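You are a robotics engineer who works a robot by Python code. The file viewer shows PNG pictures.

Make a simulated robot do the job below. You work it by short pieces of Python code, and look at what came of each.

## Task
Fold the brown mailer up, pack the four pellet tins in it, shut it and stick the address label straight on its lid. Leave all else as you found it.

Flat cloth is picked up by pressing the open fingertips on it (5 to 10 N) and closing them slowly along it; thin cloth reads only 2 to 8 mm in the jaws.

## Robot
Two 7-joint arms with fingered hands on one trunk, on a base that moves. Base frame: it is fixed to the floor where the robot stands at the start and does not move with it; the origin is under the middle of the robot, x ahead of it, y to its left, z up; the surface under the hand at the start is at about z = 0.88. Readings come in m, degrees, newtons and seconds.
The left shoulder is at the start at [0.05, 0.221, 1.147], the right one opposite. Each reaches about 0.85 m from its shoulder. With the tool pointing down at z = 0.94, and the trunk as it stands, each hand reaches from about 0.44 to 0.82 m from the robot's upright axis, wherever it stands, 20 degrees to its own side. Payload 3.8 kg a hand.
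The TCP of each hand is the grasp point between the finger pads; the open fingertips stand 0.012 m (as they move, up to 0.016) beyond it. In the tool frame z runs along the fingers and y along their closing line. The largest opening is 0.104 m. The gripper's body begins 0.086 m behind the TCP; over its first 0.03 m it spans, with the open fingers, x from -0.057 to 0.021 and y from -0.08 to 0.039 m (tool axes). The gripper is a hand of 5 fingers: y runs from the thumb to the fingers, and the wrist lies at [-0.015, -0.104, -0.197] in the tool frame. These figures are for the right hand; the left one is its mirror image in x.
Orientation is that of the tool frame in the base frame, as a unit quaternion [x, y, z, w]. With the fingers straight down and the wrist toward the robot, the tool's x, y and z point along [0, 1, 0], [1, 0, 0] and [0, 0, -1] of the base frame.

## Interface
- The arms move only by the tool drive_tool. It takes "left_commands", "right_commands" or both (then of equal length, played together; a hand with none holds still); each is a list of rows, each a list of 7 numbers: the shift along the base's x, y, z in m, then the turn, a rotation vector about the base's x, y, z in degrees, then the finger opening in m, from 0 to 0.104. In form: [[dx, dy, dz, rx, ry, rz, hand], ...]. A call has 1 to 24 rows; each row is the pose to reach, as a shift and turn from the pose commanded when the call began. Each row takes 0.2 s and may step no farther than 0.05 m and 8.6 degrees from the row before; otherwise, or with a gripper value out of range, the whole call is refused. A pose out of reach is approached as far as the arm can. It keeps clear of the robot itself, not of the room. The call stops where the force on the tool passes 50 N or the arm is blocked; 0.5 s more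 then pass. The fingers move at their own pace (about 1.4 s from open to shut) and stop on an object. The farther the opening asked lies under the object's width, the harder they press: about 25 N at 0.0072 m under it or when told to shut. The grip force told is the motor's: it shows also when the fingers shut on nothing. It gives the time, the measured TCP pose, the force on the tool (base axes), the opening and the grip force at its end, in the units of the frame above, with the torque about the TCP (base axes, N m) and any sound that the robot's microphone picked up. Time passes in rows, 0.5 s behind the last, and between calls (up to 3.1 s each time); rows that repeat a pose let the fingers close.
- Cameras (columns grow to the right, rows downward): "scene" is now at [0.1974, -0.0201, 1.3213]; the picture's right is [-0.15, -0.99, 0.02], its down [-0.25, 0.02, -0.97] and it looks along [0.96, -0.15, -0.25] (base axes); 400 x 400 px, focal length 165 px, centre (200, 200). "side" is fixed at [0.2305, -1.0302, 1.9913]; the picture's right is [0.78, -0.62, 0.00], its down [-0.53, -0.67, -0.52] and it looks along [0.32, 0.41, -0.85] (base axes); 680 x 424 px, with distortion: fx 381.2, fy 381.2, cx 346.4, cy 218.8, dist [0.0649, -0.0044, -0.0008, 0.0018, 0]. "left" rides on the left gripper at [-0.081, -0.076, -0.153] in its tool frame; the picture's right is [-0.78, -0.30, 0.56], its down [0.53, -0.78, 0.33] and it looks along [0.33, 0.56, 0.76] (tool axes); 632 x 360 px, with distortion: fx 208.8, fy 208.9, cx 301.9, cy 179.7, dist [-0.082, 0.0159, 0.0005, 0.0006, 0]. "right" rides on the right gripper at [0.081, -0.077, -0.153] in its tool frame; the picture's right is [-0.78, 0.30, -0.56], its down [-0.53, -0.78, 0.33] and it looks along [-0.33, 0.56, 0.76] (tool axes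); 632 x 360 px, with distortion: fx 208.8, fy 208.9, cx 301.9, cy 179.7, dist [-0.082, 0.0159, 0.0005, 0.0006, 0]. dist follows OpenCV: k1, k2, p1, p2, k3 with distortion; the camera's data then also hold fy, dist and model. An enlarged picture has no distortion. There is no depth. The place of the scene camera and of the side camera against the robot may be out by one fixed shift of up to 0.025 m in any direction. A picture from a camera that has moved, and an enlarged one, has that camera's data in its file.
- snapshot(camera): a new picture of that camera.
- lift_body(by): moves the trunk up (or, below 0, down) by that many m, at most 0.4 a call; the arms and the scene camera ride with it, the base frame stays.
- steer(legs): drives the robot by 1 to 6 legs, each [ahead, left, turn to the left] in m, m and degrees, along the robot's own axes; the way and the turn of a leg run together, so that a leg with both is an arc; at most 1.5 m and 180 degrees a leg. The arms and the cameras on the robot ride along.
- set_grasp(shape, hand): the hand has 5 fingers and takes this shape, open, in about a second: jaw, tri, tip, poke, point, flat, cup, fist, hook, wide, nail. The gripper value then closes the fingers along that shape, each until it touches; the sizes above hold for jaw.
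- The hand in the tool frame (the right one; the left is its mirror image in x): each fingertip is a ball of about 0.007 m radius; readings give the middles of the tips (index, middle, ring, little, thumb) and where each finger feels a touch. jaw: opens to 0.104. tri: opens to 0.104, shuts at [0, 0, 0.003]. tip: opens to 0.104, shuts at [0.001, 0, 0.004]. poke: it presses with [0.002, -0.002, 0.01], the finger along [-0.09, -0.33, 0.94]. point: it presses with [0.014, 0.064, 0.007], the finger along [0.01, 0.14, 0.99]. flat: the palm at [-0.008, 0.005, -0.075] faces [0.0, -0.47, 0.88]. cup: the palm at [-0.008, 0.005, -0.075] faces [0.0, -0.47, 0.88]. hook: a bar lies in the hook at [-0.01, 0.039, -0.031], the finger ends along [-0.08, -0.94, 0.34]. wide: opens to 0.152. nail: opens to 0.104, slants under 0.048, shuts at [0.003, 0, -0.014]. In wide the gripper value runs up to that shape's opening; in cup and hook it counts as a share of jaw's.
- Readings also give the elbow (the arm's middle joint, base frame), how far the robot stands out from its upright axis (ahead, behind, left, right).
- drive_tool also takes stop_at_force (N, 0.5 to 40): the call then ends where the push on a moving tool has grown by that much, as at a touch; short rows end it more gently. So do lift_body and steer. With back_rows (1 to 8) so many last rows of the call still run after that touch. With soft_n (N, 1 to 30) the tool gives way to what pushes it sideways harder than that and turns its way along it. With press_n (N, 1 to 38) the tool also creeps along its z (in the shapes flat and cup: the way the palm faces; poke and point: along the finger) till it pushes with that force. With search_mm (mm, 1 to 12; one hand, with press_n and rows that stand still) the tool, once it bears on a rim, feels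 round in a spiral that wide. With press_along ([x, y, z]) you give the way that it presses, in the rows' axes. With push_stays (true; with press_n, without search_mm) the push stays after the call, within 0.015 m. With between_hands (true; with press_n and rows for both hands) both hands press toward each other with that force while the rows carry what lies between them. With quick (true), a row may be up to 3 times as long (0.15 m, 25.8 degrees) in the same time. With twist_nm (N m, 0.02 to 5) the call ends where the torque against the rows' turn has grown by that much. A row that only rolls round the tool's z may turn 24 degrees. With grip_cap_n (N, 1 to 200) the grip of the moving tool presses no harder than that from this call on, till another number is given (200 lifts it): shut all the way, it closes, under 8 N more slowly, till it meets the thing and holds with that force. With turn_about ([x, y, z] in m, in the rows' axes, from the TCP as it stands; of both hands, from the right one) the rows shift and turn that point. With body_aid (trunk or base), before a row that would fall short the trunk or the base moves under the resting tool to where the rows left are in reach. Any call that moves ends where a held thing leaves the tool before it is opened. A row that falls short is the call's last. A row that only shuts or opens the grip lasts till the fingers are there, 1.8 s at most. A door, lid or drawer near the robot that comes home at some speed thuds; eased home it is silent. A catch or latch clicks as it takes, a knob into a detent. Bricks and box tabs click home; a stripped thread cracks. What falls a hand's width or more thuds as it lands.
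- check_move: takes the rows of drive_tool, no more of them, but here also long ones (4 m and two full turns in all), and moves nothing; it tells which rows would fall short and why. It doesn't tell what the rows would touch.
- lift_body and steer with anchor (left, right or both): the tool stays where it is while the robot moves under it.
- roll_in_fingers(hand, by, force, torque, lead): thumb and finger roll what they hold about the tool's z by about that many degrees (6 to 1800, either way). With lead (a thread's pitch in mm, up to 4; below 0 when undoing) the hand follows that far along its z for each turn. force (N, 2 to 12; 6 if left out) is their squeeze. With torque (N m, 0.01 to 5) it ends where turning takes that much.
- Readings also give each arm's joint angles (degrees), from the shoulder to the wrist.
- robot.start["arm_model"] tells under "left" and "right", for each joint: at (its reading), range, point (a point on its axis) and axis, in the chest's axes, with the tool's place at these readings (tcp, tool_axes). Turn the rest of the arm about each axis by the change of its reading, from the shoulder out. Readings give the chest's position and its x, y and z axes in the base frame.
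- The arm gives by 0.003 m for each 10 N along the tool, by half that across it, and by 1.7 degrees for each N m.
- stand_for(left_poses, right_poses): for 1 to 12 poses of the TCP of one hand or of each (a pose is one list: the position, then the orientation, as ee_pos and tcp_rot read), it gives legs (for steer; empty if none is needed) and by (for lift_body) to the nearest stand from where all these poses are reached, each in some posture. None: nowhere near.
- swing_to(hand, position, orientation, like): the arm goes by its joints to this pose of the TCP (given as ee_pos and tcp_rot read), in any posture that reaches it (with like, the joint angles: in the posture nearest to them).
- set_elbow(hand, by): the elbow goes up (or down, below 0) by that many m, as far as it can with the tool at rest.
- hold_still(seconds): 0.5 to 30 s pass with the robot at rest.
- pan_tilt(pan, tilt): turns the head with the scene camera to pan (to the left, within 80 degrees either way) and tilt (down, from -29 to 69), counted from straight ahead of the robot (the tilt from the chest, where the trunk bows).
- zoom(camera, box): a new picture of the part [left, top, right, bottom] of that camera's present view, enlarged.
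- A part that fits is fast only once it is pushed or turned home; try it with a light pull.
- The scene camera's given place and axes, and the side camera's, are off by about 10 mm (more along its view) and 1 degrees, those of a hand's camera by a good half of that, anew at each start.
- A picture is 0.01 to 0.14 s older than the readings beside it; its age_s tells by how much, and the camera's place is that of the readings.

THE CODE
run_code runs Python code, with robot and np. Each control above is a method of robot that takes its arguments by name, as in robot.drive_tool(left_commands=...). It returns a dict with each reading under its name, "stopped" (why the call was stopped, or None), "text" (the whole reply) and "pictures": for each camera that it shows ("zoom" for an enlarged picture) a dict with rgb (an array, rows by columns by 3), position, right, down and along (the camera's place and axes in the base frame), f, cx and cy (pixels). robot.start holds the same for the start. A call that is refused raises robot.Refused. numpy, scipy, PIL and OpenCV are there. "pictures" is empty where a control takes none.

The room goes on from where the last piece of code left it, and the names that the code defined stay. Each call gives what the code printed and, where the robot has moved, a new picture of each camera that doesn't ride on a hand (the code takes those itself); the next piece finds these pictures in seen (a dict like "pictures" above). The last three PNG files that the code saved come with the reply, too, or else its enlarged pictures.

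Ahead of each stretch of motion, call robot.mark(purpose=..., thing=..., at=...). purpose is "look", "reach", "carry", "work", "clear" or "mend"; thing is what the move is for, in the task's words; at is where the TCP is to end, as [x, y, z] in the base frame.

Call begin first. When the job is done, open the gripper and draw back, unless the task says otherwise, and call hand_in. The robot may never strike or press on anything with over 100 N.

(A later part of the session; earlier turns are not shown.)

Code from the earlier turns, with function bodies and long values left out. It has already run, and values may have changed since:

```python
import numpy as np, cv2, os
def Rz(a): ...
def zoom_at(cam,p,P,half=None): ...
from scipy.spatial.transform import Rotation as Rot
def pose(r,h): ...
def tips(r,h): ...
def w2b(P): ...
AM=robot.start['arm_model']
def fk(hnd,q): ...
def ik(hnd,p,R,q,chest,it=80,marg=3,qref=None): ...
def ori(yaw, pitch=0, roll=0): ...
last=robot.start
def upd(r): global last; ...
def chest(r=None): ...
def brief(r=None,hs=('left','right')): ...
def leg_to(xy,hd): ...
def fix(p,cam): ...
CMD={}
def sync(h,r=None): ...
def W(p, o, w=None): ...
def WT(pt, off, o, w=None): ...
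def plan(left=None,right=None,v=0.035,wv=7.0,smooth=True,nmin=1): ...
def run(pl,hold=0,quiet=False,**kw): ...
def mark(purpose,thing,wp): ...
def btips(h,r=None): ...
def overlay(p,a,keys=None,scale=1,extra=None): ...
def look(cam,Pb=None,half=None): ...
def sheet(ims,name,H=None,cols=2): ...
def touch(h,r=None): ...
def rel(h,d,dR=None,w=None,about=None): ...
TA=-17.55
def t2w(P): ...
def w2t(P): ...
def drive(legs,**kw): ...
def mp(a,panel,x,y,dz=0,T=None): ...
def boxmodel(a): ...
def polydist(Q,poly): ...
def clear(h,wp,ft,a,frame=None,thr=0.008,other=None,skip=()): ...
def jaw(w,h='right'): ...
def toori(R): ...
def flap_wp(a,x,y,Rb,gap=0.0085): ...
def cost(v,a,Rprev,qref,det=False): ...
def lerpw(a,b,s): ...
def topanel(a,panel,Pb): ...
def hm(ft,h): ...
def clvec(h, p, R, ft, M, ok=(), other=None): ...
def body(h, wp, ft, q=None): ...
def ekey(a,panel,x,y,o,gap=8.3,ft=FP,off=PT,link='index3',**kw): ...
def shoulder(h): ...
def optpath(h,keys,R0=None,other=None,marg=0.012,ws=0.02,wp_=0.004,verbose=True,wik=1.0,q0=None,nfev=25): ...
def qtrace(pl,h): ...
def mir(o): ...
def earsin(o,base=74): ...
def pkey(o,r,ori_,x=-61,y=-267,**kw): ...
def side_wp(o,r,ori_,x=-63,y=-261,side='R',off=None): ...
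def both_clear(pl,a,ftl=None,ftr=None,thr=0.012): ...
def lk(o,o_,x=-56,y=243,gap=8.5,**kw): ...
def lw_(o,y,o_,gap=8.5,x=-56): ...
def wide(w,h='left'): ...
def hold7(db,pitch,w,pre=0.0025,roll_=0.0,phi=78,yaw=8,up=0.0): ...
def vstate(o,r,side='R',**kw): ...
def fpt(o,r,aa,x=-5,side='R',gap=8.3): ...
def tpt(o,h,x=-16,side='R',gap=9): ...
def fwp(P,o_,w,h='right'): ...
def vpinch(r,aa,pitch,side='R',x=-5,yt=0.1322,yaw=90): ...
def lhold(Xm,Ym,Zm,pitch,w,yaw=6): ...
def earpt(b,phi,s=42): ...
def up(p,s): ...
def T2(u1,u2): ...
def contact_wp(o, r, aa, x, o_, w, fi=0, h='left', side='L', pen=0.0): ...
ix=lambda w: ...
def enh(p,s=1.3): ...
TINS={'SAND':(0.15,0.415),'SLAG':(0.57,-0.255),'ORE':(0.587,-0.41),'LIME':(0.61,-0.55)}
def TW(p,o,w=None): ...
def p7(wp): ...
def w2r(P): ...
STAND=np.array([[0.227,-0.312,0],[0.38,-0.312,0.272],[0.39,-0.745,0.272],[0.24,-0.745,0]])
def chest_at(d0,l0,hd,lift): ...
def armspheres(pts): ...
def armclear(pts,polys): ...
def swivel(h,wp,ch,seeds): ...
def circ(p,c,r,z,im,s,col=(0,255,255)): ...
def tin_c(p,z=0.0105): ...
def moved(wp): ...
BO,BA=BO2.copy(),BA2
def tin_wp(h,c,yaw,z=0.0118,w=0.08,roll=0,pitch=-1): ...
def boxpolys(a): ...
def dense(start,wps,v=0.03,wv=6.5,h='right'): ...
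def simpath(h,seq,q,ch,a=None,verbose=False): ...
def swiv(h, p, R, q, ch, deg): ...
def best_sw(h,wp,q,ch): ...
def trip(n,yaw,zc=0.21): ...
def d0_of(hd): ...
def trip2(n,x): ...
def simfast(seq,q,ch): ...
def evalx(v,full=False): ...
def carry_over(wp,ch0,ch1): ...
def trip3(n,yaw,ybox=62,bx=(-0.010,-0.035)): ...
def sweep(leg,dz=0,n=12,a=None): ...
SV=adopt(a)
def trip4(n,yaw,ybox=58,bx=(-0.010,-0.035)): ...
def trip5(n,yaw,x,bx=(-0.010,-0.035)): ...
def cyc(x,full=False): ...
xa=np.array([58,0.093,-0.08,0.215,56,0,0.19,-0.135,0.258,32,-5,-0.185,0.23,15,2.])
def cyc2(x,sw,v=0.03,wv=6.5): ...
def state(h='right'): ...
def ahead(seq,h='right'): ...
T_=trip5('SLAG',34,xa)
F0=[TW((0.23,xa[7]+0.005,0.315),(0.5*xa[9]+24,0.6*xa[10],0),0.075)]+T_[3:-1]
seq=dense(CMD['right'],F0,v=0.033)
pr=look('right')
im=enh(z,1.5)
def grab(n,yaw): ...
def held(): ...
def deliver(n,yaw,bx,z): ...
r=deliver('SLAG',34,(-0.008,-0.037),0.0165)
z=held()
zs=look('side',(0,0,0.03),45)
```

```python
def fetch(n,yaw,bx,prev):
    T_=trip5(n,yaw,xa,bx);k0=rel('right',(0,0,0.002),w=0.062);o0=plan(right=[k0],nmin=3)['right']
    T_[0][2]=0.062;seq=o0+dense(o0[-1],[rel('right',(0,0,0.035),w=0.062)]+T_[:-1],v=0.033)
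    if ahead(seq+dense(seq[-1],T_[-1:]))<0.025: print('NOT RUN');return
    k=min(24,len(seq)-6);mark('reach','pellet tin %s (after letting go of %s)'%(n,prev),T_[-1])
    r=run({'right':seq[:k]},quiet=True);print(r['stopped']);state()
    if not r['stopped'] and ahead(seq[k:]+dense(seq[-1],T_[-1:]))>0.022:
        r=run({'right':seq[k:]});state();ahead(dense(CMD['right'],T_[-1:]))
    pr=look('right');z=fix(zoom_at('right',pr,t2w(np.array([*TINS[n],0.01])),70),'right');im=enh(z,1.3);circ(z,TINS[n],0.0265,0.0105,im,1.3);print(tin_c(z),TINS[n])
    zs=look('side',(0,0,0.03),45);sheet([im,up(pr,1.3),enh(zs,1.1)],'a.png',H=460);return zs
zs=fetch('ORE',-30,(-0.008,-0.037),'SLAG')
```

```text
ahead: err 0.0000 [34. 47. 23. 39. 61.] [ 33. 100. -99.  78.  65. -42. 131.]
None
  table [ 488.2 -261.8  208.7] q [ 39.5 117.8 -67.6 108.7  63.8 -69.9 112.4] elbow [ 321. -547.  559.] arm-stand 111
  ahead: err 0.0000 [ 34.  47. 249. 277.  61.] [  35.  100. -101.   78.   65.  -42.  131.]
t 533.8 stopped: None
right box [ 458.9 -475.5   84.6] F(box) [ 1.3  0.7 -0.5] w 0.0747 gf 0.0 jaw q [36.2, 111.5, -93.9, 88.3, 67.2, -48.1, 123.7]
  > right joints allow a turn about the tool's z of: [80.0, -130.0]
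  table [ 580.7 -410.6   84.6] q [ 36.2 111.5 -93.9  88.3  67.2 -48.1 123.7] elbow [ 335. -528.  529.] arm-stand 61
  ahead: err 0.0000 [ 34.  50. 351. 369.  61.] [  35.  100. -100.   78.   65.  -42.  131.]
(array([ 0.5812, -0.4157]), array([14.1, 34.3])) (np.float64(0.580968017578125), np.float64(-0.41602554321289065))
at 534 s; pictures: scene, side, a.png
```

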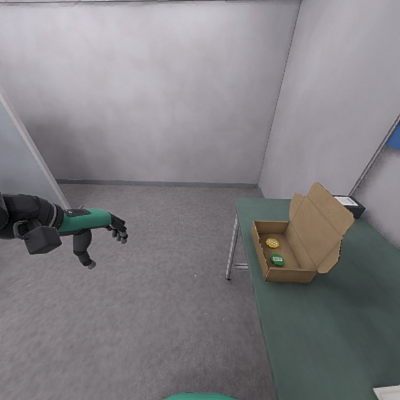

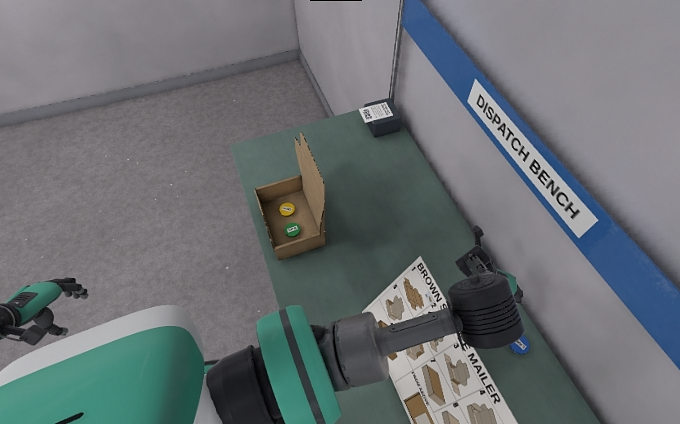

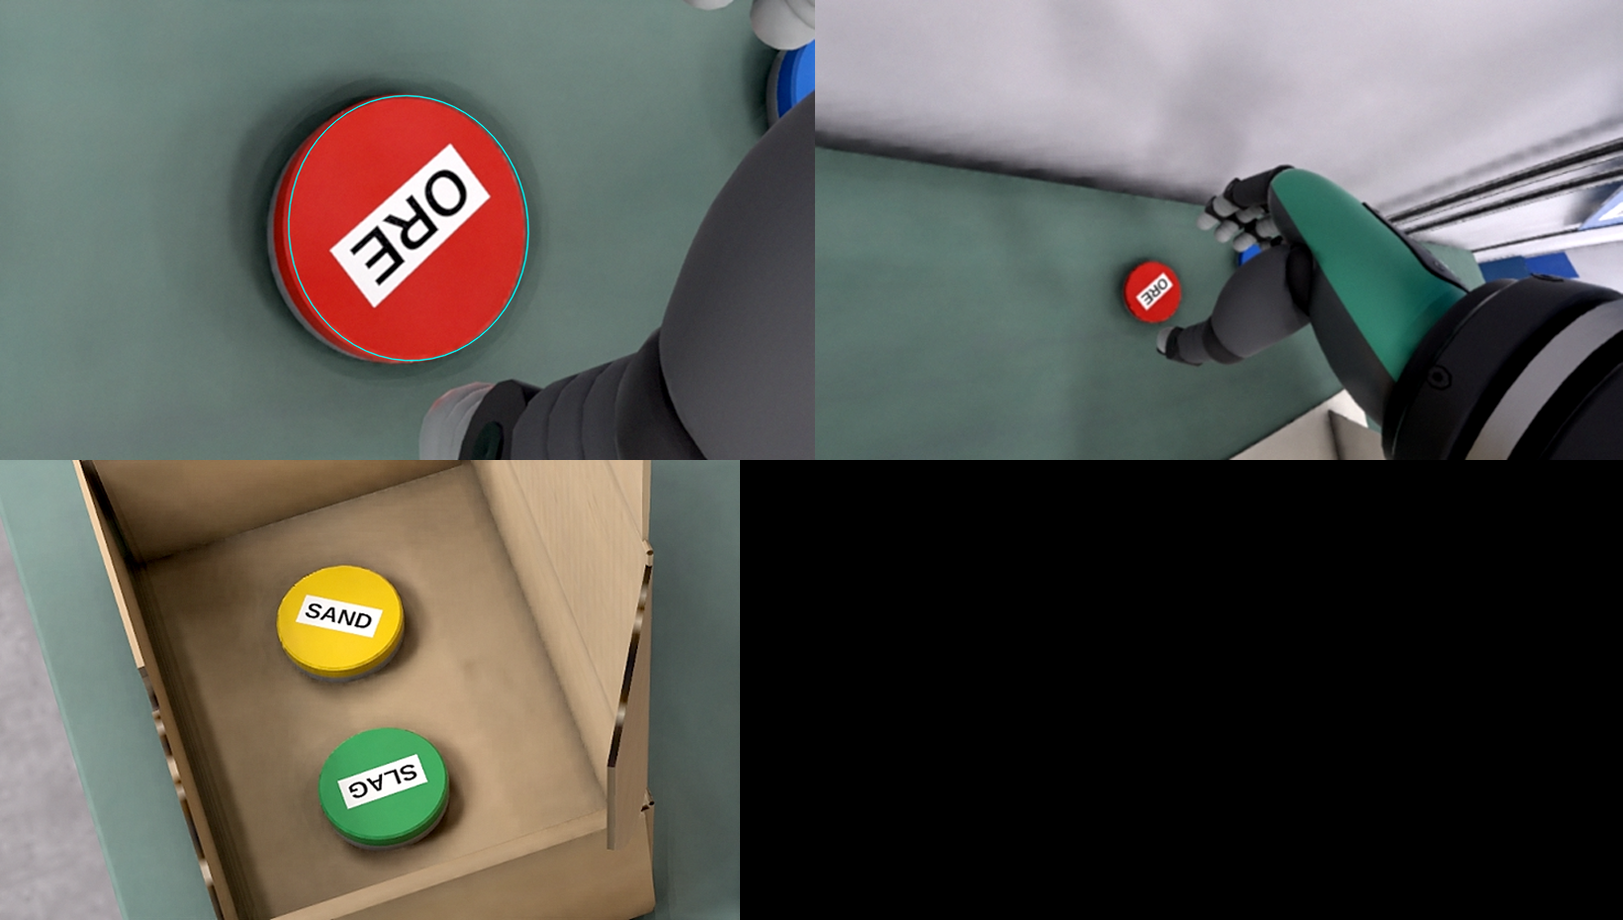

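```python
def in_box(guess,z,cam='side'):
    p=look(cam,(guess[0],guess[1],z),16 if cam=='side' else 40);c,s=tin_c(p,z);b=w2b(t2w(np.array([c[0],c[1],z])));print(np.round(b*1000,1),s);return b
bS=in_box((-0.008,0.047),0.0125);bG=in_box((-0.006,-0.035),0.0125)
r=grab('ORE',-30);z=held();sheet([enh(z,1.4)],'a.png');c,s=tin_c(z);p,R=pose(last,'right');offT=(t2w(np.array([c[0],c[1],0.0105]))-p)@R;print(offT,s)
```

```text
[-0.2 50.8 12.5] [13.7 33.8]
[ -6.7 -33.5  12.5] [34.  13.9]
t 536.7 stopped: None
right box [ 460.4 -477.9   13.6] F(box) [ 0.1 -0.1  0.3] w 0.0462 gf 9.7 jaw q [33.7, 99.9, -99.3, 78.4, 65.6, -41.9, 129.9]
  > left_mean force: [-0.1, -0.17, -0.04]
  > right_mean force: [-0.15, -0.14, 0.0]
  > right_touch: [[0.0038, 0.0258, 0.0045], [-0.0089, 0.0253, 0.0042], -, -, [-0.0004, -0.0258, 0.0034]]
  > right joints allow a turn about the tool's z of: [70.0, -130.0]
  table [ 582.2 -413.    13.6] q [ 33.7  99.9 -99.3  78.4  65.6 -41.9 129.9] elbow [ 340. -497.  479.] arm-stand 35
[[ 612.5 -423.4    9.4]
 [ 602.9 -438.2   10. ]
 [ 590.6 -448.5   13.7]
 [ 584.2 -462.1   25.9]
 [ 555.  -397.7    9.3]]
[-0.0029  0.0031  0.0032] [14.  33.9]
at 537 s; pictures: scene, side, a.png
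```

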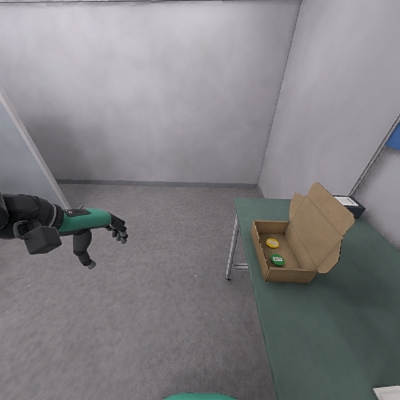

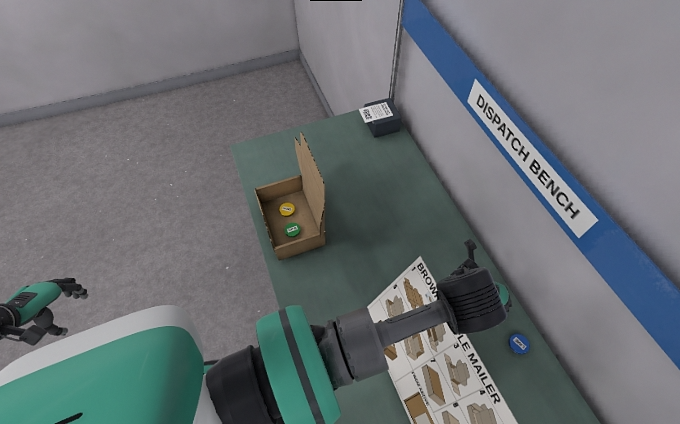

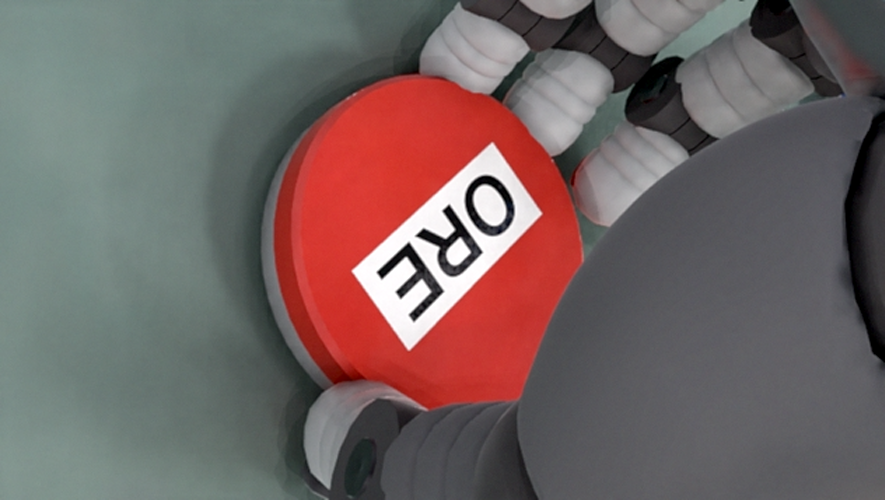

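```python
print(clear('right',W((-0.0035,0.049,0.028),(58,0.5,0)),jaw(0.062),SV,thr=0.02))
r=deliver('ORE',-30,(-0.0035,0.049),0.0285)
z=held();zs=look('scene',(0,0.03,0.03),25);sheet([enh(z,1.4),enh(zs,1.2)],'a.png',H=500)
```

```text
{'ring3-base': 19, 'middle3-base': 15, 'thumb3-base': 15, 'index3-base': 15, 'index1-ebL': 20, 'index2-ebL': 20, 'index1-iL': 16, 'middle1-iL': 20, 'index2-iL': 16, 'middle2-iL': 20, 'index3-iL': 18, 'middle3-bench': 17, 'thumb3-bench': 17, 'index3-bench': 17}
  ahead: err 0.0001 [38. 50. 20. 34. 66.] [ 48.  34. -58.  62.  22. -61.  68.]
t 544.9 stopped: None
right box [-3.6 49.6 28.8] F(box) [ 0.7 -0.7  0. ] w 0.0455 gf 9.7 jaw q [49.2, 34.0, -59.7, 61.7, 23.3, -60.6, 69.4]
  > right_touch: [[0.005, 0.0258, 0.0045], [-0.0079, 0.0251, 0.0038], -, -, [0.0009, -0.0268, 0.0029]]
  > right joints allow a turn about the tool's z of: [50.0, -80.0]
  table [118.7 114.8  28.8] q [ 49.2  34.  -59.7  61.7  23.3 -60.6  69.4] elbow [ 181. -284.  310.] arm-stand 132
[[  7.8  78.   25.6]
 [ 22.3  68.7  24.9]
 [ 32.3  56.5  28.8]
 [ 45.6  49.6  41. ]
 [-19.9  23.   24.5]]
at 545 s; pictures: scene, side, a.png
```

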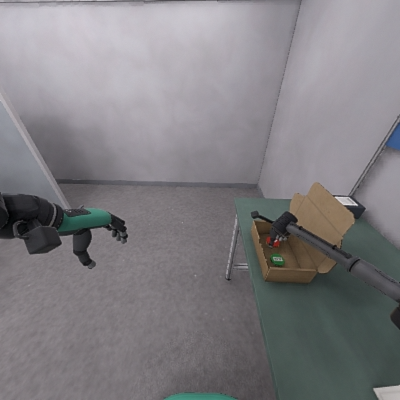

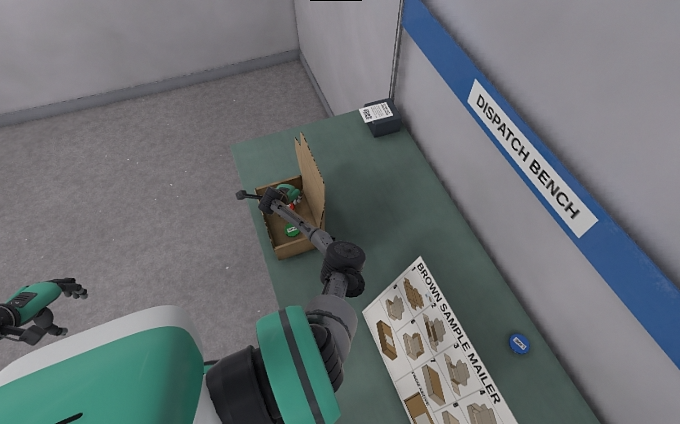

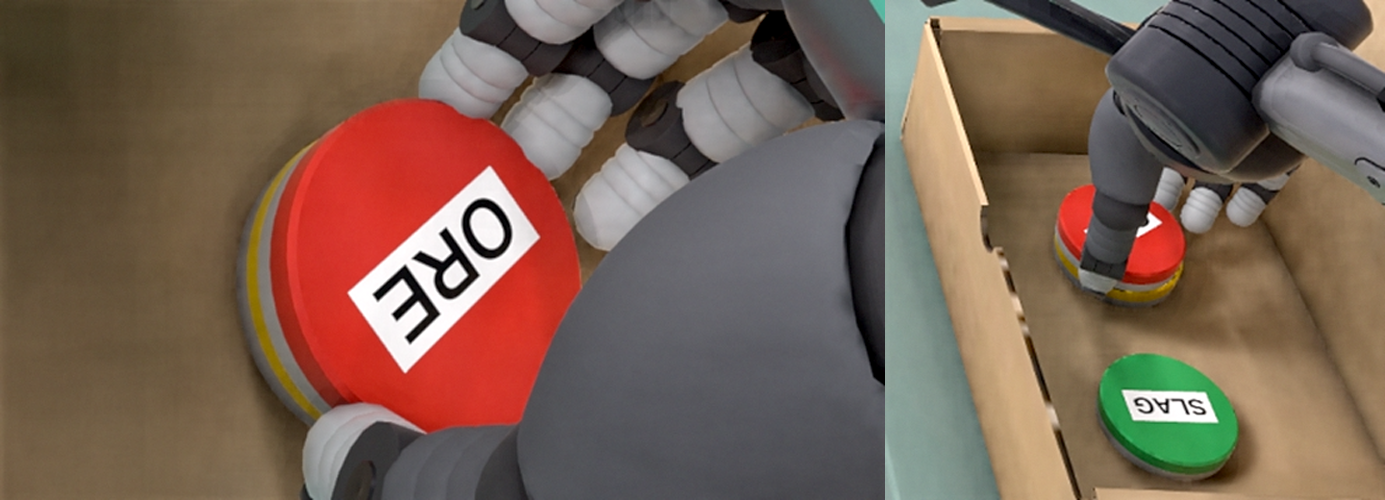

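```python
def fetch(n,yaw,bx,prev,dz=-0.001):
    T_=trip5(n,yaw,xa,bx);k0=rel('right',(0,0,dz),w=0.062);o0=plan(right=[k0],nmin=3)['right']
    T_[0][2]=0.062;seq=o0+dense(o0[-1],[rel('right',(0,0,0.035),w=0.062)]+T_[:-1],v=0.035)
    if ahead(seq+dense(seq[-1],T_[-1:]))<0.025: print('NOT RUN');return
    k=min(24,len(seq)-6);mark('reach','pellet tin %s (after letting go of %s)'%(n,prev),T_[-1])
    r=run({'right':seq[:k]},quiet=True);print(r['stopped']);state()
    if not r['stopped'] and ahead(seq[k:]+dense(seq[-1],T_[-1:]))>0.022:
        r=run({'right':seq[k:]});state();ahead(dense(CMD['right'],T_[-1:]))
    pr=look('right');z=fix(zoom_at('right',pr,t2w(np.array([*TINS[n],0.01])),70),'right');im=enh(z,1.3);circ(z,TINS[n],0.0265,0.0105,im,1.3);print(tin_c(z),TINS[n])
    zs=look('side',(0,0,0.03),45);sheet([im,up(pr,1.3),enh(zs,1.1)],'a.png',H=460);return zs
zs=fetch('LIME',-46,(-0.006,0.040),'ORE')
```

```text
ahead: err 0.0001 [56. 49. 17. 33. 44.] [  41.  102. -122.   72.   82.  -32.  129.]
None
  table [ 439.3 -248.4  218.9] q [ 37.3 117.7 -61.9 116.5  63.7 -76.4 118.5] elbow [ 320. -537.  564.] arm-stand 130
  ahead: err 0.0001 [ 55.  49. 212. 250.  44.] [  44.  103. -124.   72.   82.  -33.  129.]
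t 553.5 stopped: None
right box [ 487.4 -617.5   84.2] F(box) [0.  0.  0.8] w 0.074 gf 0.2 jaw q [41.3, 116.0, -112.0, 81.2, 80.1, -39.8, 121.1]
  > right joints allow a turn about the tool's z of: [60.0, -130.0]
  table [ 609.1 -552.7   84.2] q [  41.3  116.  -112.    81.2   80.1  -39.8  121.1] elbow [ 326. -556.  534.] arm-stand 88
  ahead: err 0.0000 [ 56.  86. 458. 411.  44.] [  42.  103. -123.   72.   82.  -32.  129.]
(array([ 0.6046, -0.5535]), array([14.1, 34.1])) (np.float64(0.604269287109375), np.float64(-0.5541123657226562))
at 554 s; pictures: scene, side, a.png
```

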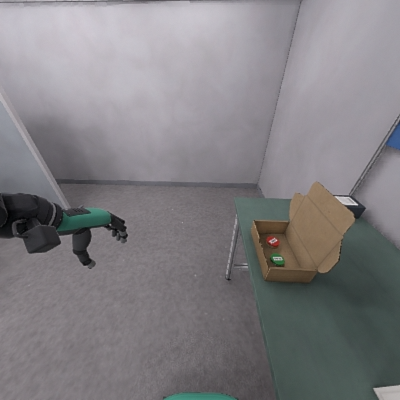

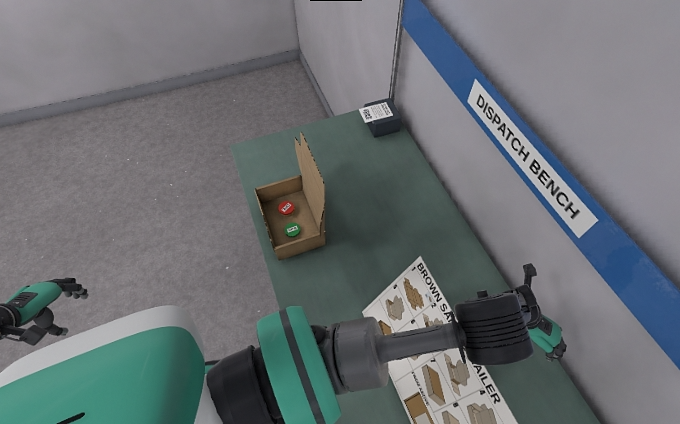

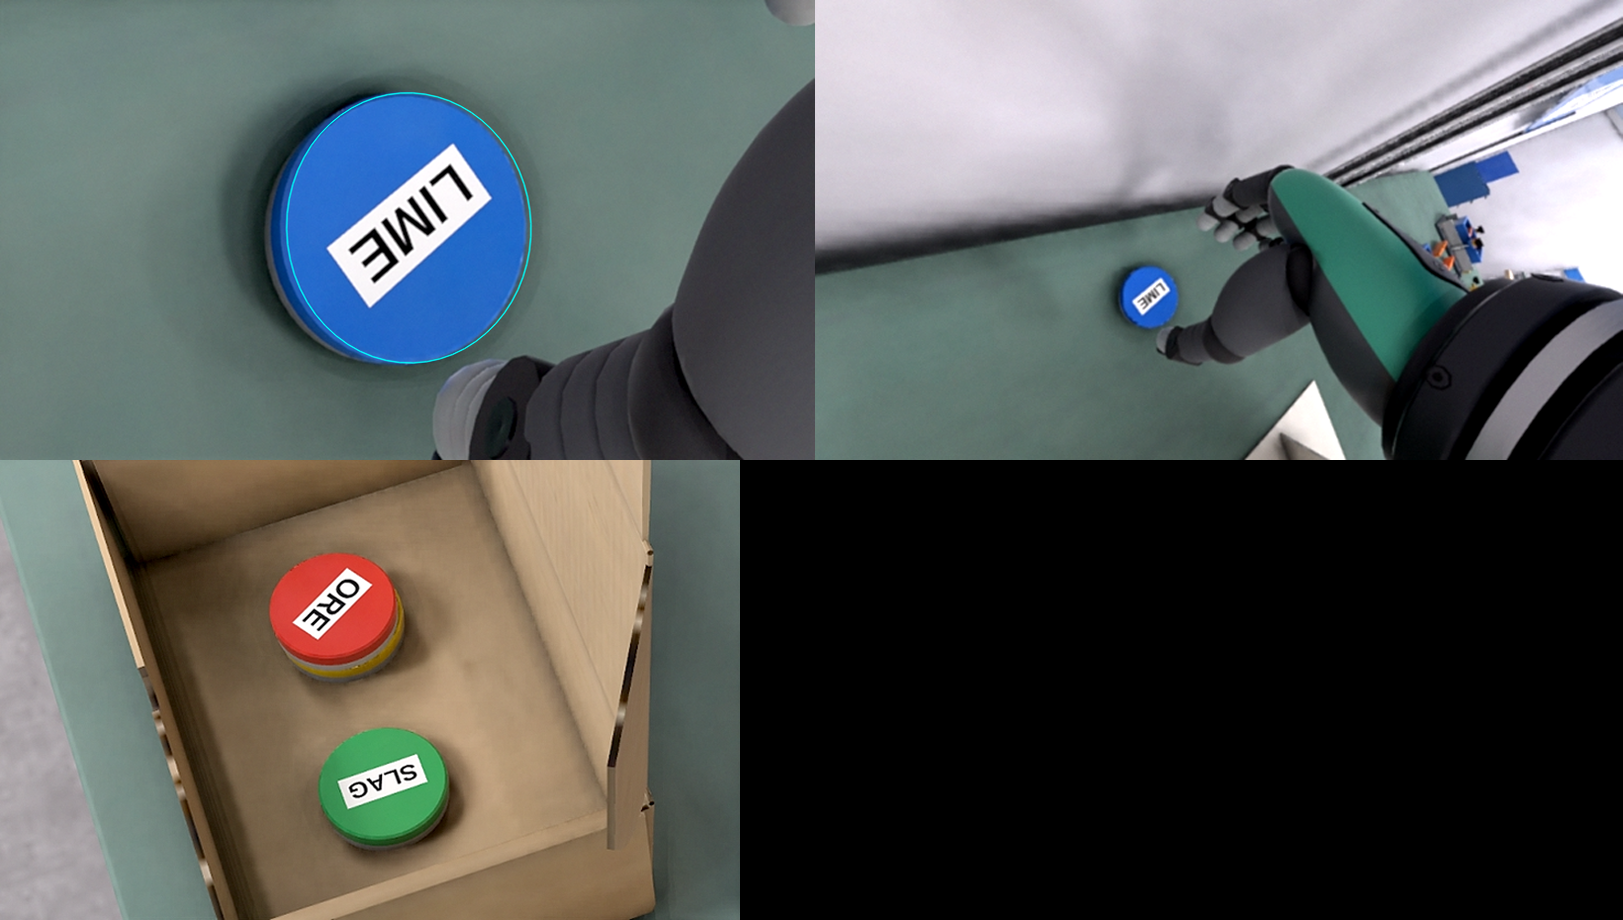

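```python
def grab(n,yaw,z=0.0118):
    G=tin_wp('right',TINS[n],yaw,z,0.074,0,0.5);pl=plan(right=[G],v=0.018);pl['right']+=[[G[0],G[1],0.04]]
    r=run(pl,hold=3,grip_cap_n=10);state();print(np.round(w2t(tips(last,'right'))*1000,1));return r
r=grab('LIME',-46);z0=held();zg=w2t(pose(last,'right')[0])[2];tt=touch('right')
ims=[enh(z0,1.4)]
if not r['stopped'] and 0.042<r['right_gripper_width']<0.052 and r['right_gripper_force']>8 and tt[0] and tt[1] and tt[4]:
    r=deliver('LIME',-46,(-0.0095,-0.0345),zg+0.0142);ims+=[enh(held(),1.4),enh(look('scene',(0,0.0,0.03),25),1.2)]
sheet(ims,'a.png',H=480)
```

```text
t 556.2 stopped: None
right box [ 485.7 -616.2   12.2] F(box) [-0.1 -0.3  3. ] w 0.0454 gf 9.8 jaw q [41.4, 102.2, -122.4, 71.2, 83.6, -31.9, 127.2]
  > left_mean force: [0.02, 0.0, -0.12]
  > right_mean force: [-0.24, 0.69, 2.95]
  > right_touch: [[0.0055, 0.0264, 0.0057], [-0.0089, 0.0251, 0.0038], -, -, [0.0013, -0.0286, 0.0034]]
  > right joints allow a turn about the tool's z of: [50.0, -110.0]
  table [ 607.4 -551.4   12.2] q [  41.4  102.2 -122.4   71.2   83.6  -31.9  127.2] elbow [ 342. -519.  481.] arm-stand 58
[[ 631.9 -567.7    8.4]
 [ 621.  -580.7    8.1]
 [ 605.1 -587.6   12.9]
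 [ 594.7 -598.6   24.6]
 [ 584.8 -528.7    8.8]]
  ahead: err 0.0001 [58. 50. 26. 42. 48.] [ 35.  46. -54.  88.  18. -69.  78.]
t 564.6 stopped: None
right box [-10.8 -33.9  26.9] F(box) [0.4 0.  1.8] w 0.044 gf 10.3 jaw q [37.4, 46.1, -57.1, 87.4, 19.2, -68.7, 78.8]
  > right_touch: [[0.0051, 0.0244, 0.0044], [-0.0088, 0.0237, 0.0034], -, -, [-0.0008, -0.0266, 0.0028]]
  > right joints allow a turn about the tool's z of: [90.0, -120.0]
  table [111.3  31.3  26.9] q [ 37.4  46.1 -57.1  87.4  19.2 -68.7  78.8] elbow [ 238. -338.  297.] arm-stand 81
[[ -1.1  -6.3  23.5]
 [ 14.  -14.9  23.5]
 [ 24.6 -28.6  28.1]
 [ 38.  -35.8  38.5]
 [-28.3 -61.4  23.3]]
at 565 s; pictures: scene, side, a.png
```

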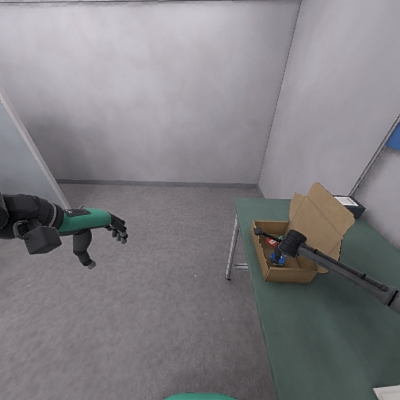

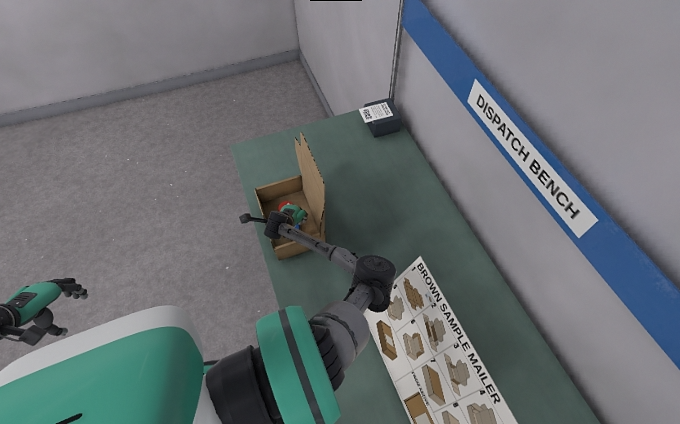

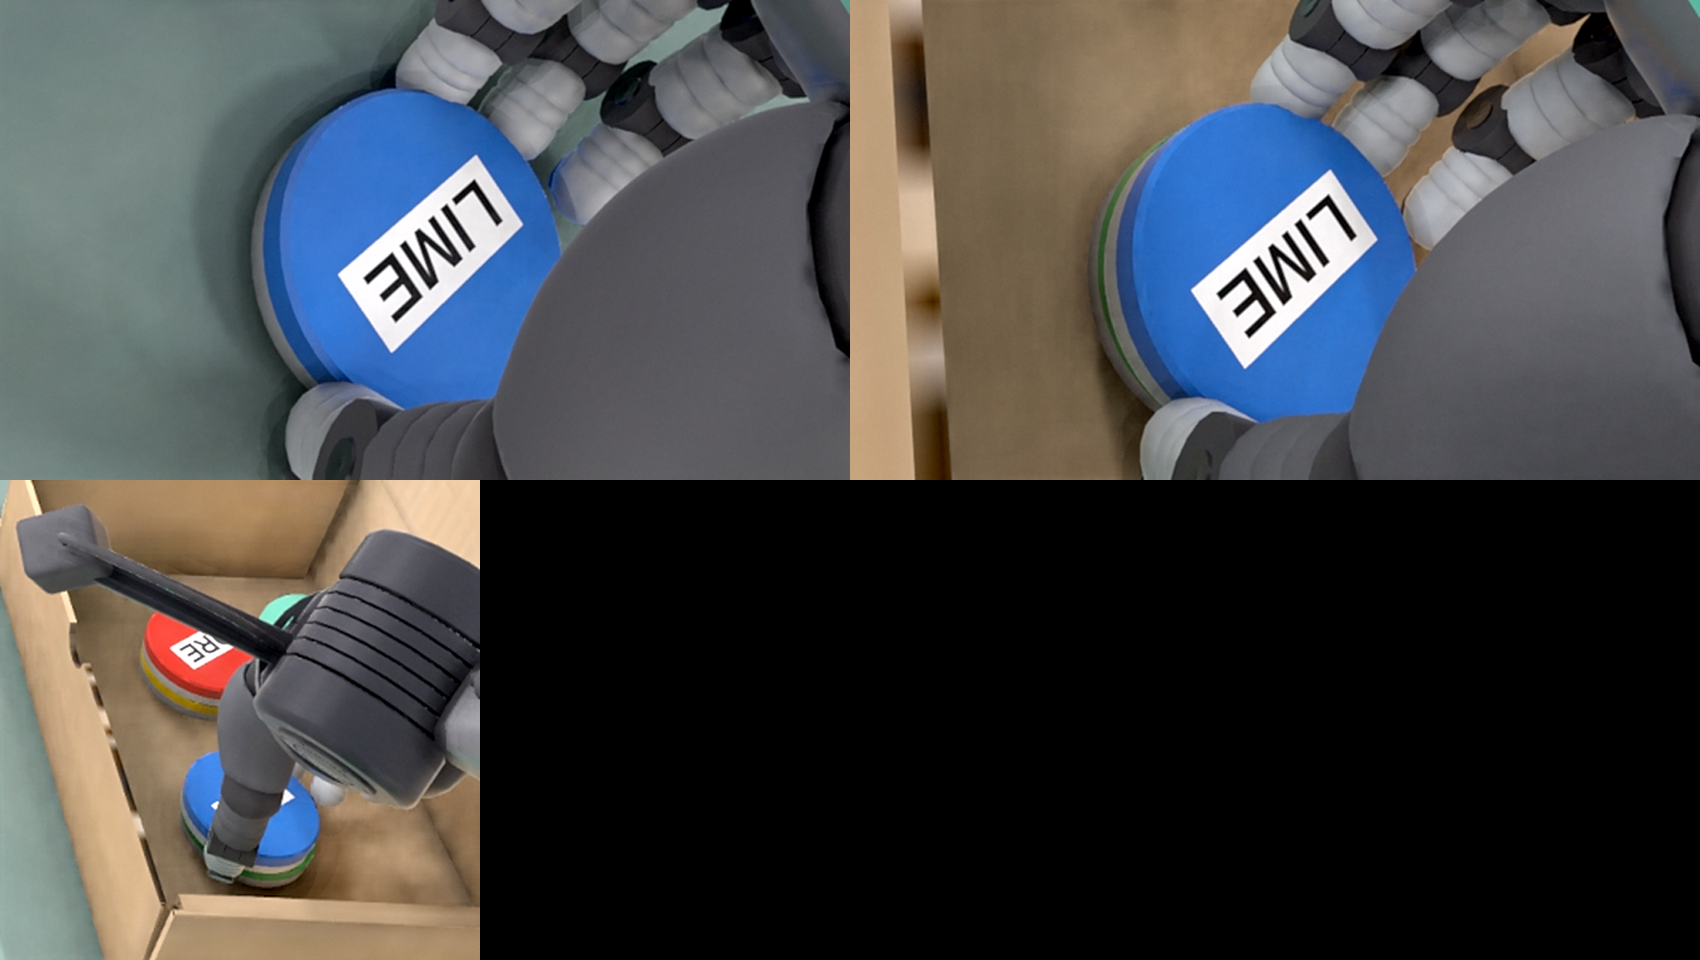

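```python
def fshape(w,h): return wide(w,h) if h=='left' else jaw(w,h)
def touch_wp(h,a,panel,x,y,o_,w,fi,pen=0.0,links=None):
    # tip fi over point (x,y) of the panel's outer face; hand moved along the normal till its nearest link touches
    R=o_ if isinstance(o_,np.ndarray) and o_.shape==(3,3) else ori(*o_);ft=fshape(w,h);C_,rad,nm=hm(ft,h);poly=boxmodel(a)[panel]
    if links is not None:
        m=np.array([n.startswith(links) for n in nm]);C_,rad,nm=C_[m],rad[m],nm[m]
    P0=mp(a,panel,x,y,0);n=mp(a,panel,x,y,-1000)-P0;g=0.03
    for it in range(40):
        d=polydist(P0+n*g+(C_-ft[fi])@R.T,poly)-rad
        if abs(d.min())<1e-4: break
        g-=d.min()
    return WT(P0+n*(g-pen),ft[fi],R,w),g,str(nm[d.argmin()])
def two_pt(h,w,i0,P0,i1,P1,zdir):
    # tip i0 at P0, tip i1 toward P1, tool z as near zdir as it can be
    ft=fshape(w,h);u=ft[i1]-ft[i0];u/=np.linalg.norm(u);v=np.array(P1)-P0;v/=np.linalg.norm(v)
    R=Rot.align_vectors([v,np.array(zdir)/np.linalg.norm(zdir)],[u,[0,0,1.]],weights=[1e3,1])[0].as_matrix();return WT(P0,ft[i0],R,w),R
SB=dict(SV,b=88,t=0,l=0)
Pth=np.array([0.004,0.1197,0.089]);Pix=mp(SB,'l',155+120,62,8.3)
for w in(0.13,0.135,0.14): print(w,np.linalg.norm(wide(w)[0]-wide(w)[4]),np.linalg.norm(Pix-Pth))
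wS=0.133
for zd in((1,0,-0.6),(1,-0.25,-0.6),(1,-0.5,-0.6),(1,-0.8,-0.6)):
    LS,RS=two_pt('left',wS,4,Pth,0,Pix,zd);print(toori(RS),np.round(w2b(LS[0]+wide(wS)@LS[1].T)*1000).tolist(),clear('left',LS,wide(wS),SB,thr=0.012),clear('left',LS,wide(wS),dict(SB,t=92),thr=0.008,skip=('thumb3','thumb2')))
```

```text
0.13 0.14485137677691115 0.14561374731688984
0.135 0.14979531216588524 0.14561374731688984
0.14 0.1547398421545014 0.14561374731688984
[-10.9  55.   17.7] [[79.0, 62.0, 203.0], [83.0, 77.0, 207.0], [84.0, 93.0, 215.0], [68.0, 110.0, 226.0], [4.0, 120.0, 89.0]] {'little3-l': 11, 'ring2-l': 10, 'ring3-l': -5, 'middle3-l': -6, 'middle2-l': 7, 'index3-l': -1, 'ring3-t': 11, 'little3-dL': 11, 'ring3-dL': 11, 'thumb2-oL': 8, 'thumb3-oL': 1, 'thumb2-iL': 6, 'thumb3-iL': 1} {'ring3-l': -5, 'middle2-l': 7, 'middle3-l': -6, 'index3-l': -1, 'little3-t': 0, 'ring1-t': 8, 'little2-t': 3, 'middle1-t': 0, 'little1-t': 8, 'middle2-t': 0}
[-20.2  52.2  11. ] [[79.0, 62.0, 203.0], [86.0, 77.0, 205.0], [89.0, 93.0, 211.0], [77.0, 113.0, 221.0], [4.0, 120.0, 89.0]] {'little3-l': 1, 'ring2-l': 3, 'ring3-l': -6, 'middle3-l': -8, 'middle2-l': 4, 'index3-l': -1, 'little3-t': 9, 'little3-dL': 1, 'ring3-dL': 8, 'ring2-dL': 9, 'thumb2-oL': 8, 'thumb3-oL': 1, 'thumb2-iL': 8, 'thumb3-iL': 1} {'little3-l': 1, 'ring2-l': 3, 'ring3-l': -6, 'middle3-l': -8, 'middle2-l': 4, 'index3-l': -1, 'little3-t': 5, 'middle2-t': -1, 'middle1-t': -1, 'little3-dL': 1}
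[-28.5  50.7   4.5] [[79.0, 62.0, 203.0], [88.0, 76.0, 203.0], [94.0, 92.0, 208.0], [85.0, 114.0, 216.0], [4.0, 120.0, 89.0]] {'little3-l': -6, 'ring2-l': -3, 'little2-l': 9, 'ring3-l': -8, 'middle3-l': -7, 'index2-l': 12, 'middle2-l': 0, 'index3-l': -1, 'little3-t': 11, 'little3-dL': -7, 'little2-dL': 6, 'ring3-dL': 5, 'ring2-dL': 5, 'thumb2-oL': 10, 'thumb3-oL': 1, 'thumb2-iL': 10, 'thumb3-iL': 1} {'little3-l': -6, 'ring2-l': -3, 'ring3-l': -8, 'middle3-l': -7, 'middle2-l': 0, 'index3-l': -1, 'middle2-t': 0, 'middle1-t': 0, 'little3-dL': -7, 'little2-dL': 6, 'ring3-dL': 5, 'ring2-dL': 5}
[-36.9  50.1  -2.4] [[79.0, 62.0, 203.0], [90.0, 74.0, 201.0], [98.0, 90.0, 204.0], [94.0, 114.0, 211.0], [4.0, 120.0, 89.0]] {'little3-l': -2, 'ring2-l': -9, 'ring1-l': 10, 'little2-l': 3, 'ring3-l': -9, 'middle3-l': -8, 'index2-l': 10, 'middle2-l': -4, 'index3-l': -1, 'little3-dL': -8, 'ring2-dL': 1, 'ring1-dL': 10, 'little2-dL': -4, 'ring3-dL': 4, 'thumb2-oL': 11, 'thumb3-oL': 1, 'thumb3-iL': 1} {'little3-l': -2, 'ring2-l': -9, 'little2-l': 3, 'ring3-l': -9, 'middle3-l': -8, 'middle2-l': -4, 'index3-l': -1, 'middle2-t': 2, 'middle1-t': 2, 'little3-dL': -8, 'little2-dL': -4, 'ring3-dL': 4, 'ring2-dL': 1}
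at 565 s; pictures: none, as the robot has not moved
```

```python
def keys_all():
    K={}
    SB=dict(SV,b=88,t=0,l=0)
    Pth=np.array([0.004,0.1197,0.089]);Pm=mp(SB,'l',155+113,77,8.6)
    ws=np.linspace(0.105,0.15,46);wS=float(ws[np.argmin([abs(np.linalg.norm(wide(w)[1]-wide(w)[4])-np.linalg.norm(Pm-Pth)) for w in ws])])
    K['LS']=two_pt('left',wS,4,Pth,1,Pm,(1,-0.12,-0.6))[0]
    K['Rt']=[touch_wp('right',dict(SB,t=t),'t',308+60,2,(8,25,0),0.04,1,links=('index','middle'))[0] for t in(0,15,30,45,60,72,84)]
    FL=[(0,-14,48),(15,-12,48),(30,-10,48),(50,-8,48),(70,-6,48),(90,-4,48),(110,-2,50),(130,0,52)]
    K['Rf']=[touch_wp('right',dict(SB,dR=p),'dR',155+100,-(111+54),(-y_,-6,r_),0.06,0,links=('index','middle'))[0] for p,y_,r_ in FL[2:]]
    K['Lf']=[touch_wp('left',dict(SB,dL=p),'dL',155+100,111+55,(y_,-6,-r_),0.06,0,links=('index','middle'))[0] for p,y_,r_ in FL]
    K['RA']=WT((-0.04,-0.1195,0.089),jaw(0.0)[0],(15,0,28),0.0)
    K['Lc']=[]
    for lam,t in((86,55),(86,80),(84,103),(65,103),(45,103),(24,103)):
        a=dict(SB,b=89,l=180-89-lam,t=t);K['Lc'].append(touch_wp('left',a,'t',308+48,0,(-5,(86-lam)*0.85+4,0),0.052,4,links=('thumb3',))[0])
    return K
K=keys_all();print(K['LS'][2],toori(Rz(-BA)@K['LS'][1]),clear('left',K['LS'],wide(K['LS'][2]),dict(SB,t=84),thr=0.01))
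def simq(h,start,wps,q,ch):
    seq=dense(start,wps,h=h);qs=[q];es=0
    for p,R,w in seq: q,e,_=ik(h,p,R,q,ch,marg=1,it=15);qs.append(q);es=max(es,e)
    qs=np.array(qs);rg=AM[h]['rg'];return q,'err %.3f lim %d step %d j6 %d..%d j4 %d..%d end %s'%(es,np.minimum(qs-rg[:,0],rg[:,1]-qs).min(),np.abs(np.diff(qs,axis=0)).max(),qs[:,5].min(),qs[:,5].max(),qs[:,3].min(),qs[:,3].max(),np.round(q).astype(int))
RPK=TW((-0.08,-0.02,0.375),(98,18,0),0.04)
seqR=dense(CMD['right'],[W((-0.016,-0.036,0.12),(60,0,0),0.062),W((-0.08,-0.05,0.25),(78,8,0),0.055),RPK]);o,qs=simpath('right',seqR,np.array(last['right_joint angles']),chest());qRp=qs[-1];print(np.round(qRp),np.round(o[:,1:].min(0)*1000))
up_=lambda wp,d:[wp[0]+Rz(BA)@np.array(d),wp[1],wp[2]]
for st_ in[(-0.40,0.065,0,0.19),(-0.36,0.065,0,0.19),(-0.40,0.065,0,0.10)]:
    ch_=chest_at(*st_);print(st_)
    sR=carry_over(RPK,chest(),ch_);sL=carry_over(CMD['left'],chest(),ch_)
    q,t=simq('right',sR,[up_(K['Rt'][0],(0.01,0,0.05))]+K['Rt'],qRp,ch_);print(' R tuck',t)
    q,t=simq('right',K['Rt'][-1],[up_(K['Rt'][-1],(0,-0.1,0.08)),up_(K['Rf'][0],(0,-0.06,0.04))]+K['Rf'],q,ch_);print(' R flap',t)
    q,t=simq('right',K['Rf'][-1],[up_(K['Rf'][-1],(-0.04,-0.07,0)),up_(K['RA'],(0,0,0.03)),K['RA']],q,ch_);print(' R anch',t)
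    q,t=simq('left',sL,[up_(K['LS'],(-0.03,0,0.04)),K['LS']],np.array(last['left_joint angles']),ch_);print(' L supp',t)
    q,t=simq('left',K['LS'],[up_(K['LS'],(-0.04,0.04,0.03)),up_(K['Lf'][0],(0,0.06,0))]+K['Lf'],q,ch_);print(' L flap',t)
    q,t=simq('left',K['Lf'][-1],[up_(K['Lf'][-1],(-0.05,0.08,0.06)),up_(K['Lc'][0],(0,0.05,0.05))]+K['Lc'][:3],q,ch_);print(' L tuck',t)
    q,t=simq('left',K['Lc'][2],K['Lc'][3:],q,ch_);print(' L shut',t)
```

```text
0.119 [-17.   52.8  15.8] {'ring3-l': -2, 'middle3-l': 0, 'index3-l': 6, 'thumb2-oL': 8, 'thumb3-oL': 1, 'thumb2-iL': 7, 'thumb3-iL': 1}
[ 63.  45. -49. 126.  37. -89.  55.] [ 75. 306.  30.  54. 521.]
(-0.4, 0.065, 0, 0.19)
 R tuck err 0.000 lim 17 step 8 j6 -89..-70 j4 95..126 end [ 54  28 -68 112   5 -76  66]
 R flap err 0.000 lim 21 step 12 j6 -77..-34 j4 70..122 end [ 40  50 -52  95  88 -35  35]
 R anch err 0.000 lim 40 step 8 j6 -39..-33 j4 94..103 end [ 38  54 -59 100  68 -37  29]
 L supp err 0.000 lim 4 step 13 j6 -75..-7 j4 98..139 end [  2  15 -22  98 -37  -8  35]
 L flap err 0.000 lim 28 step 33 j6 -59..-7 j4 49..114 end [ 71  56 -93  95 112 -18  29]
 L tuck err 0.000 lim 32 step 14 j6 -65..-17 j4 82..111 end [  94   22 -102   89   52  -63   75]
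 L shut err 0.000 lim 16 step 11 j6 -98..-62 j4 89..114 end [  71   18 -129  103  -32  -99  126]
(-0.36, 0.065, 0, 0.19)
 R tuck err 0.000 lim 17 step 8 j6 -89..-76 j4 104..126 end [ 53  30 -70 119   3 -82  69]
 R flap err 0.000 lim 13 step 13 j6 -82..-29 j4 83..130 end [ 39  58 -56 105  85 -30  42]
 R anch err 0.000 lim 31 step 11 j6 -36..-26 j4 104..112 end [ 36  60 -62 108  63 -33  37]
 L supp err 0.000 lim 1 step 13 j6 -75..-8 j4 106..142 end [ -5  16 -21 106 -42  -9  39]
 L flap err 0.000 lim 22 step 36 j6 -54..-8 j4 65..121 end [ 66  62 -89 105  97 -17  41]
 L tuck err 0.000 lim 23 step 15 j6 -74..-16 j4 93..120 end [ 86  27 -93  99  45 -72  76]
 L shut err 0.000 lim 13 step 11 j6 -101..-71 j4 99..120 end [  64   21 -125  108  -40 -101  119]
(-0.4, 0.065, 0, 0.1)
 R tuck err 0.000 lim 17 step 7 j6 -90..-79 j4 94..126 end [ 66  27 -63 116  16 -86  62]
 R flap err 0.000 lim 21 step 9 j6 -87..-50 j4 79..122 end [ 39  48 -35 104  79 -51  46]
 R anch err 0.000 lim 31 step 7 j6 -56..-47 j4 104..112 end [ 34  55 -40 111  67 -53  33]
 L supp err 0.000 lim 3 step 10 j6 -75..-25 j4 113..140 end [ 11  28 -29 114 -23 -25  35]
 L flap err 0.000 lim 16 step 17 j6 -71..-25 j4 62..127 end [ 49  55 -49 105  86 -42  48]
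 L tuck err 0.000 lim 26 step 8 j6 -88..-42 j4 83..114 end [ 83  22 -71  92  44 -84  59]
 L shut err 0.000 lim 18 step 12 j6 -90..-83 j4 92..125 end [  62   32 -105  119  -42  -91  102]
at 565 s; pictures: none, as the robot has not moved
```

```python
k0=rel('right',(0,0,0.0),w=0.062);o0=plan(right=[k0],nmin=3)['right']
RPK=TW((-0.06,-0.01,0.37),(98,18,0),0.04)
seq=o0+dense(o0[-1],[rel('right',(0,0,0.04),w=0.062),W((-0.02,-0.038,0.125),(62,1,0),0.062),W((-0.08,-0.05,0.25),(78,8,0),0.055),RPK],v=0.038)
ahead(seq);mark('clear','blue pellet tin (LIME)',RPK)
r=run({'right':seq});state()
ST2=(-0.42,0.065,0);leg=leg_to(t2w(np.array([ST2[0],ST2[1],0])),TA+ST2[2]);print(leg);sweep(leg)
zs=look('side',(0,0,0.03),45);zc=look('scene',(0,0.0,0.03),28);sheet([enh(zs,1.2),enh(zc,1.2)],'a.png',H=500)
```

```text
ahead: err 0.0000 [ 75. 296.  24.  42. 519.] [ 61.  49. -48. 125.  38. -85.  53.]
t 568.9 stopped: None
right box [-179.7  -75.8  370.9] F(box) [ 0.3  0.6 -0.2] w 0.04 gf 0.1 jaw q [61.6, 49.2, -47.7, 125.6, 38.6, -85.4, 52.9]
  > right joints allow a turn about the tool's z of: [110.0, -220.0]
  table [-57.6 -10.5 370.9] q [ 61.6  49.2 -47.7 125.6  38.6 -85.4  52.9] elbow [ 249. -293.  379.] arm-stand 113
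[0.2738305158581308, 0.6463714524116922, -92.25]
right stand,box,bench [113. 124. 324.]
left stand,box,bench [664. 208. 266.]
trunk to edge, axis to legs [ 35. 422.]
at 569 s; pictures: scene, side, a.png
```

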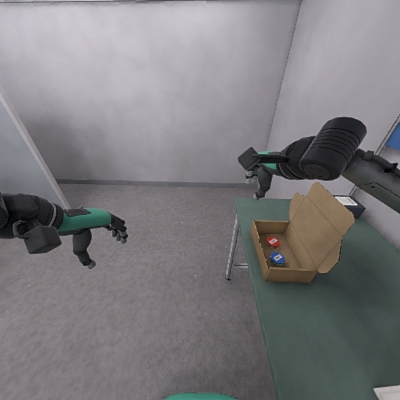

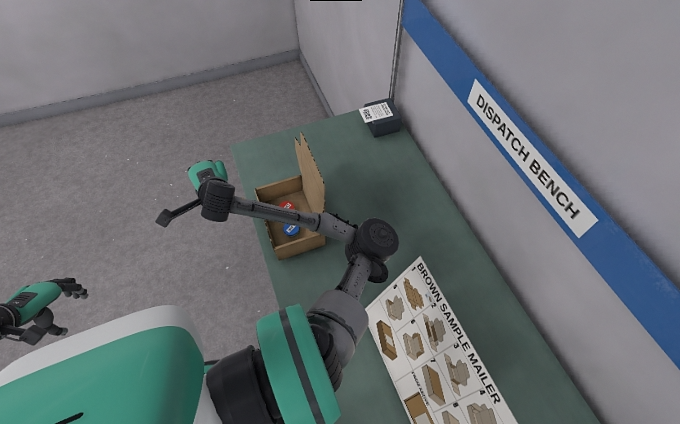

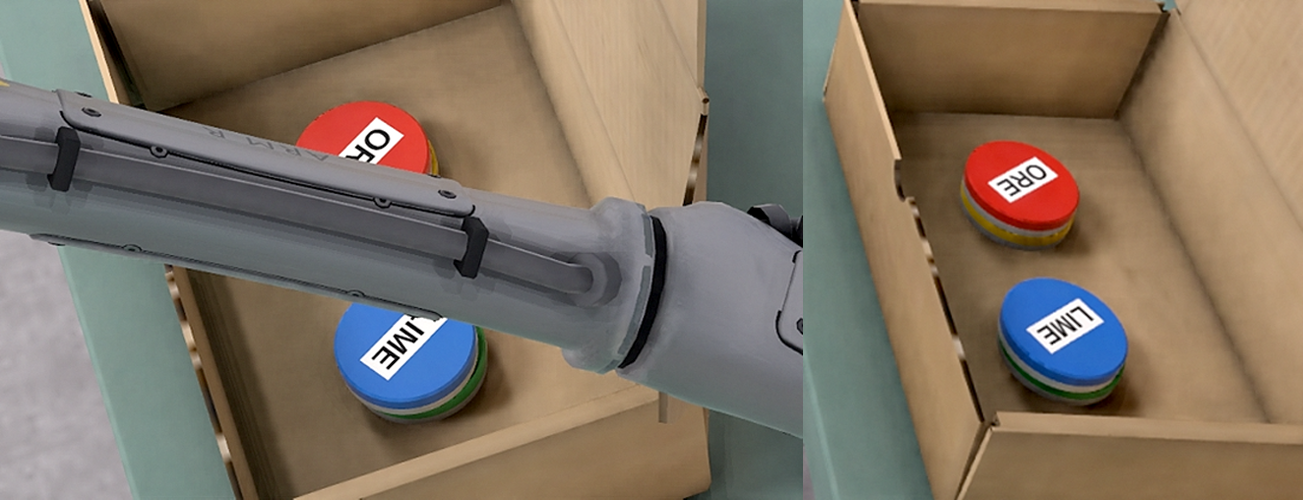

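```python
mark('reach','lid flaps of the mailer',K['Rt'][0])
r=drive([leg]);print(r['stopped'],r.get('cut short'))
x,y,h=last['robot x, y, heading'];print(w2t(np.array([x,y,0.88])),h-TA,np.round(w2t(pose(last,'right')[0]),3),np.round(w2t(pose(last,'left')[0]),3))
if not r['stopped'] and w2t(pose(last,'right')[0])[0]<0.12:
    r=upd(robot.lift_body(by=-0.10));sync('left');sync('right');brief()
ps=look('side',(0,0,0.08),75);pc=look('scene',(0,0,0.13),70)
sheet([overlay(dict(ps,rgb=enh(ps,1)),SV,['base','f','oL','oR','l','t','dL','dR'],scale=1.7),overlay(dict(pc,rgb=enh(pc,1)),SV,['f','oL','oR','l','t','dL','dR'],scale=1.8)],'a.png',H=720)
```

```text
None leg 1
[-0.4252  0.0642  0.0007] 0.75 [ 0.07  -0.062  0.372] [-0.065  0.295  0.279]
t 575.1 stopped: None
left box [-186.6  231.2  180. ] F(box) [ 0.2 -0.5  0.2] w 0.064 gf 0.1 wide q [1.6, 68.5, 10.0, 141.3, 70.5, -76.3, 17.8]
right box [ -51.7 -126.2  271.9] F(box) [-0.5 -0.6  0.5] w 0.0405 gf 0.0 jaw q [51.2, 39.0, -32.2, 128.4, 31.2, -94.5, 43.3]
at 575 s; pictures: scene, side, a.png
```

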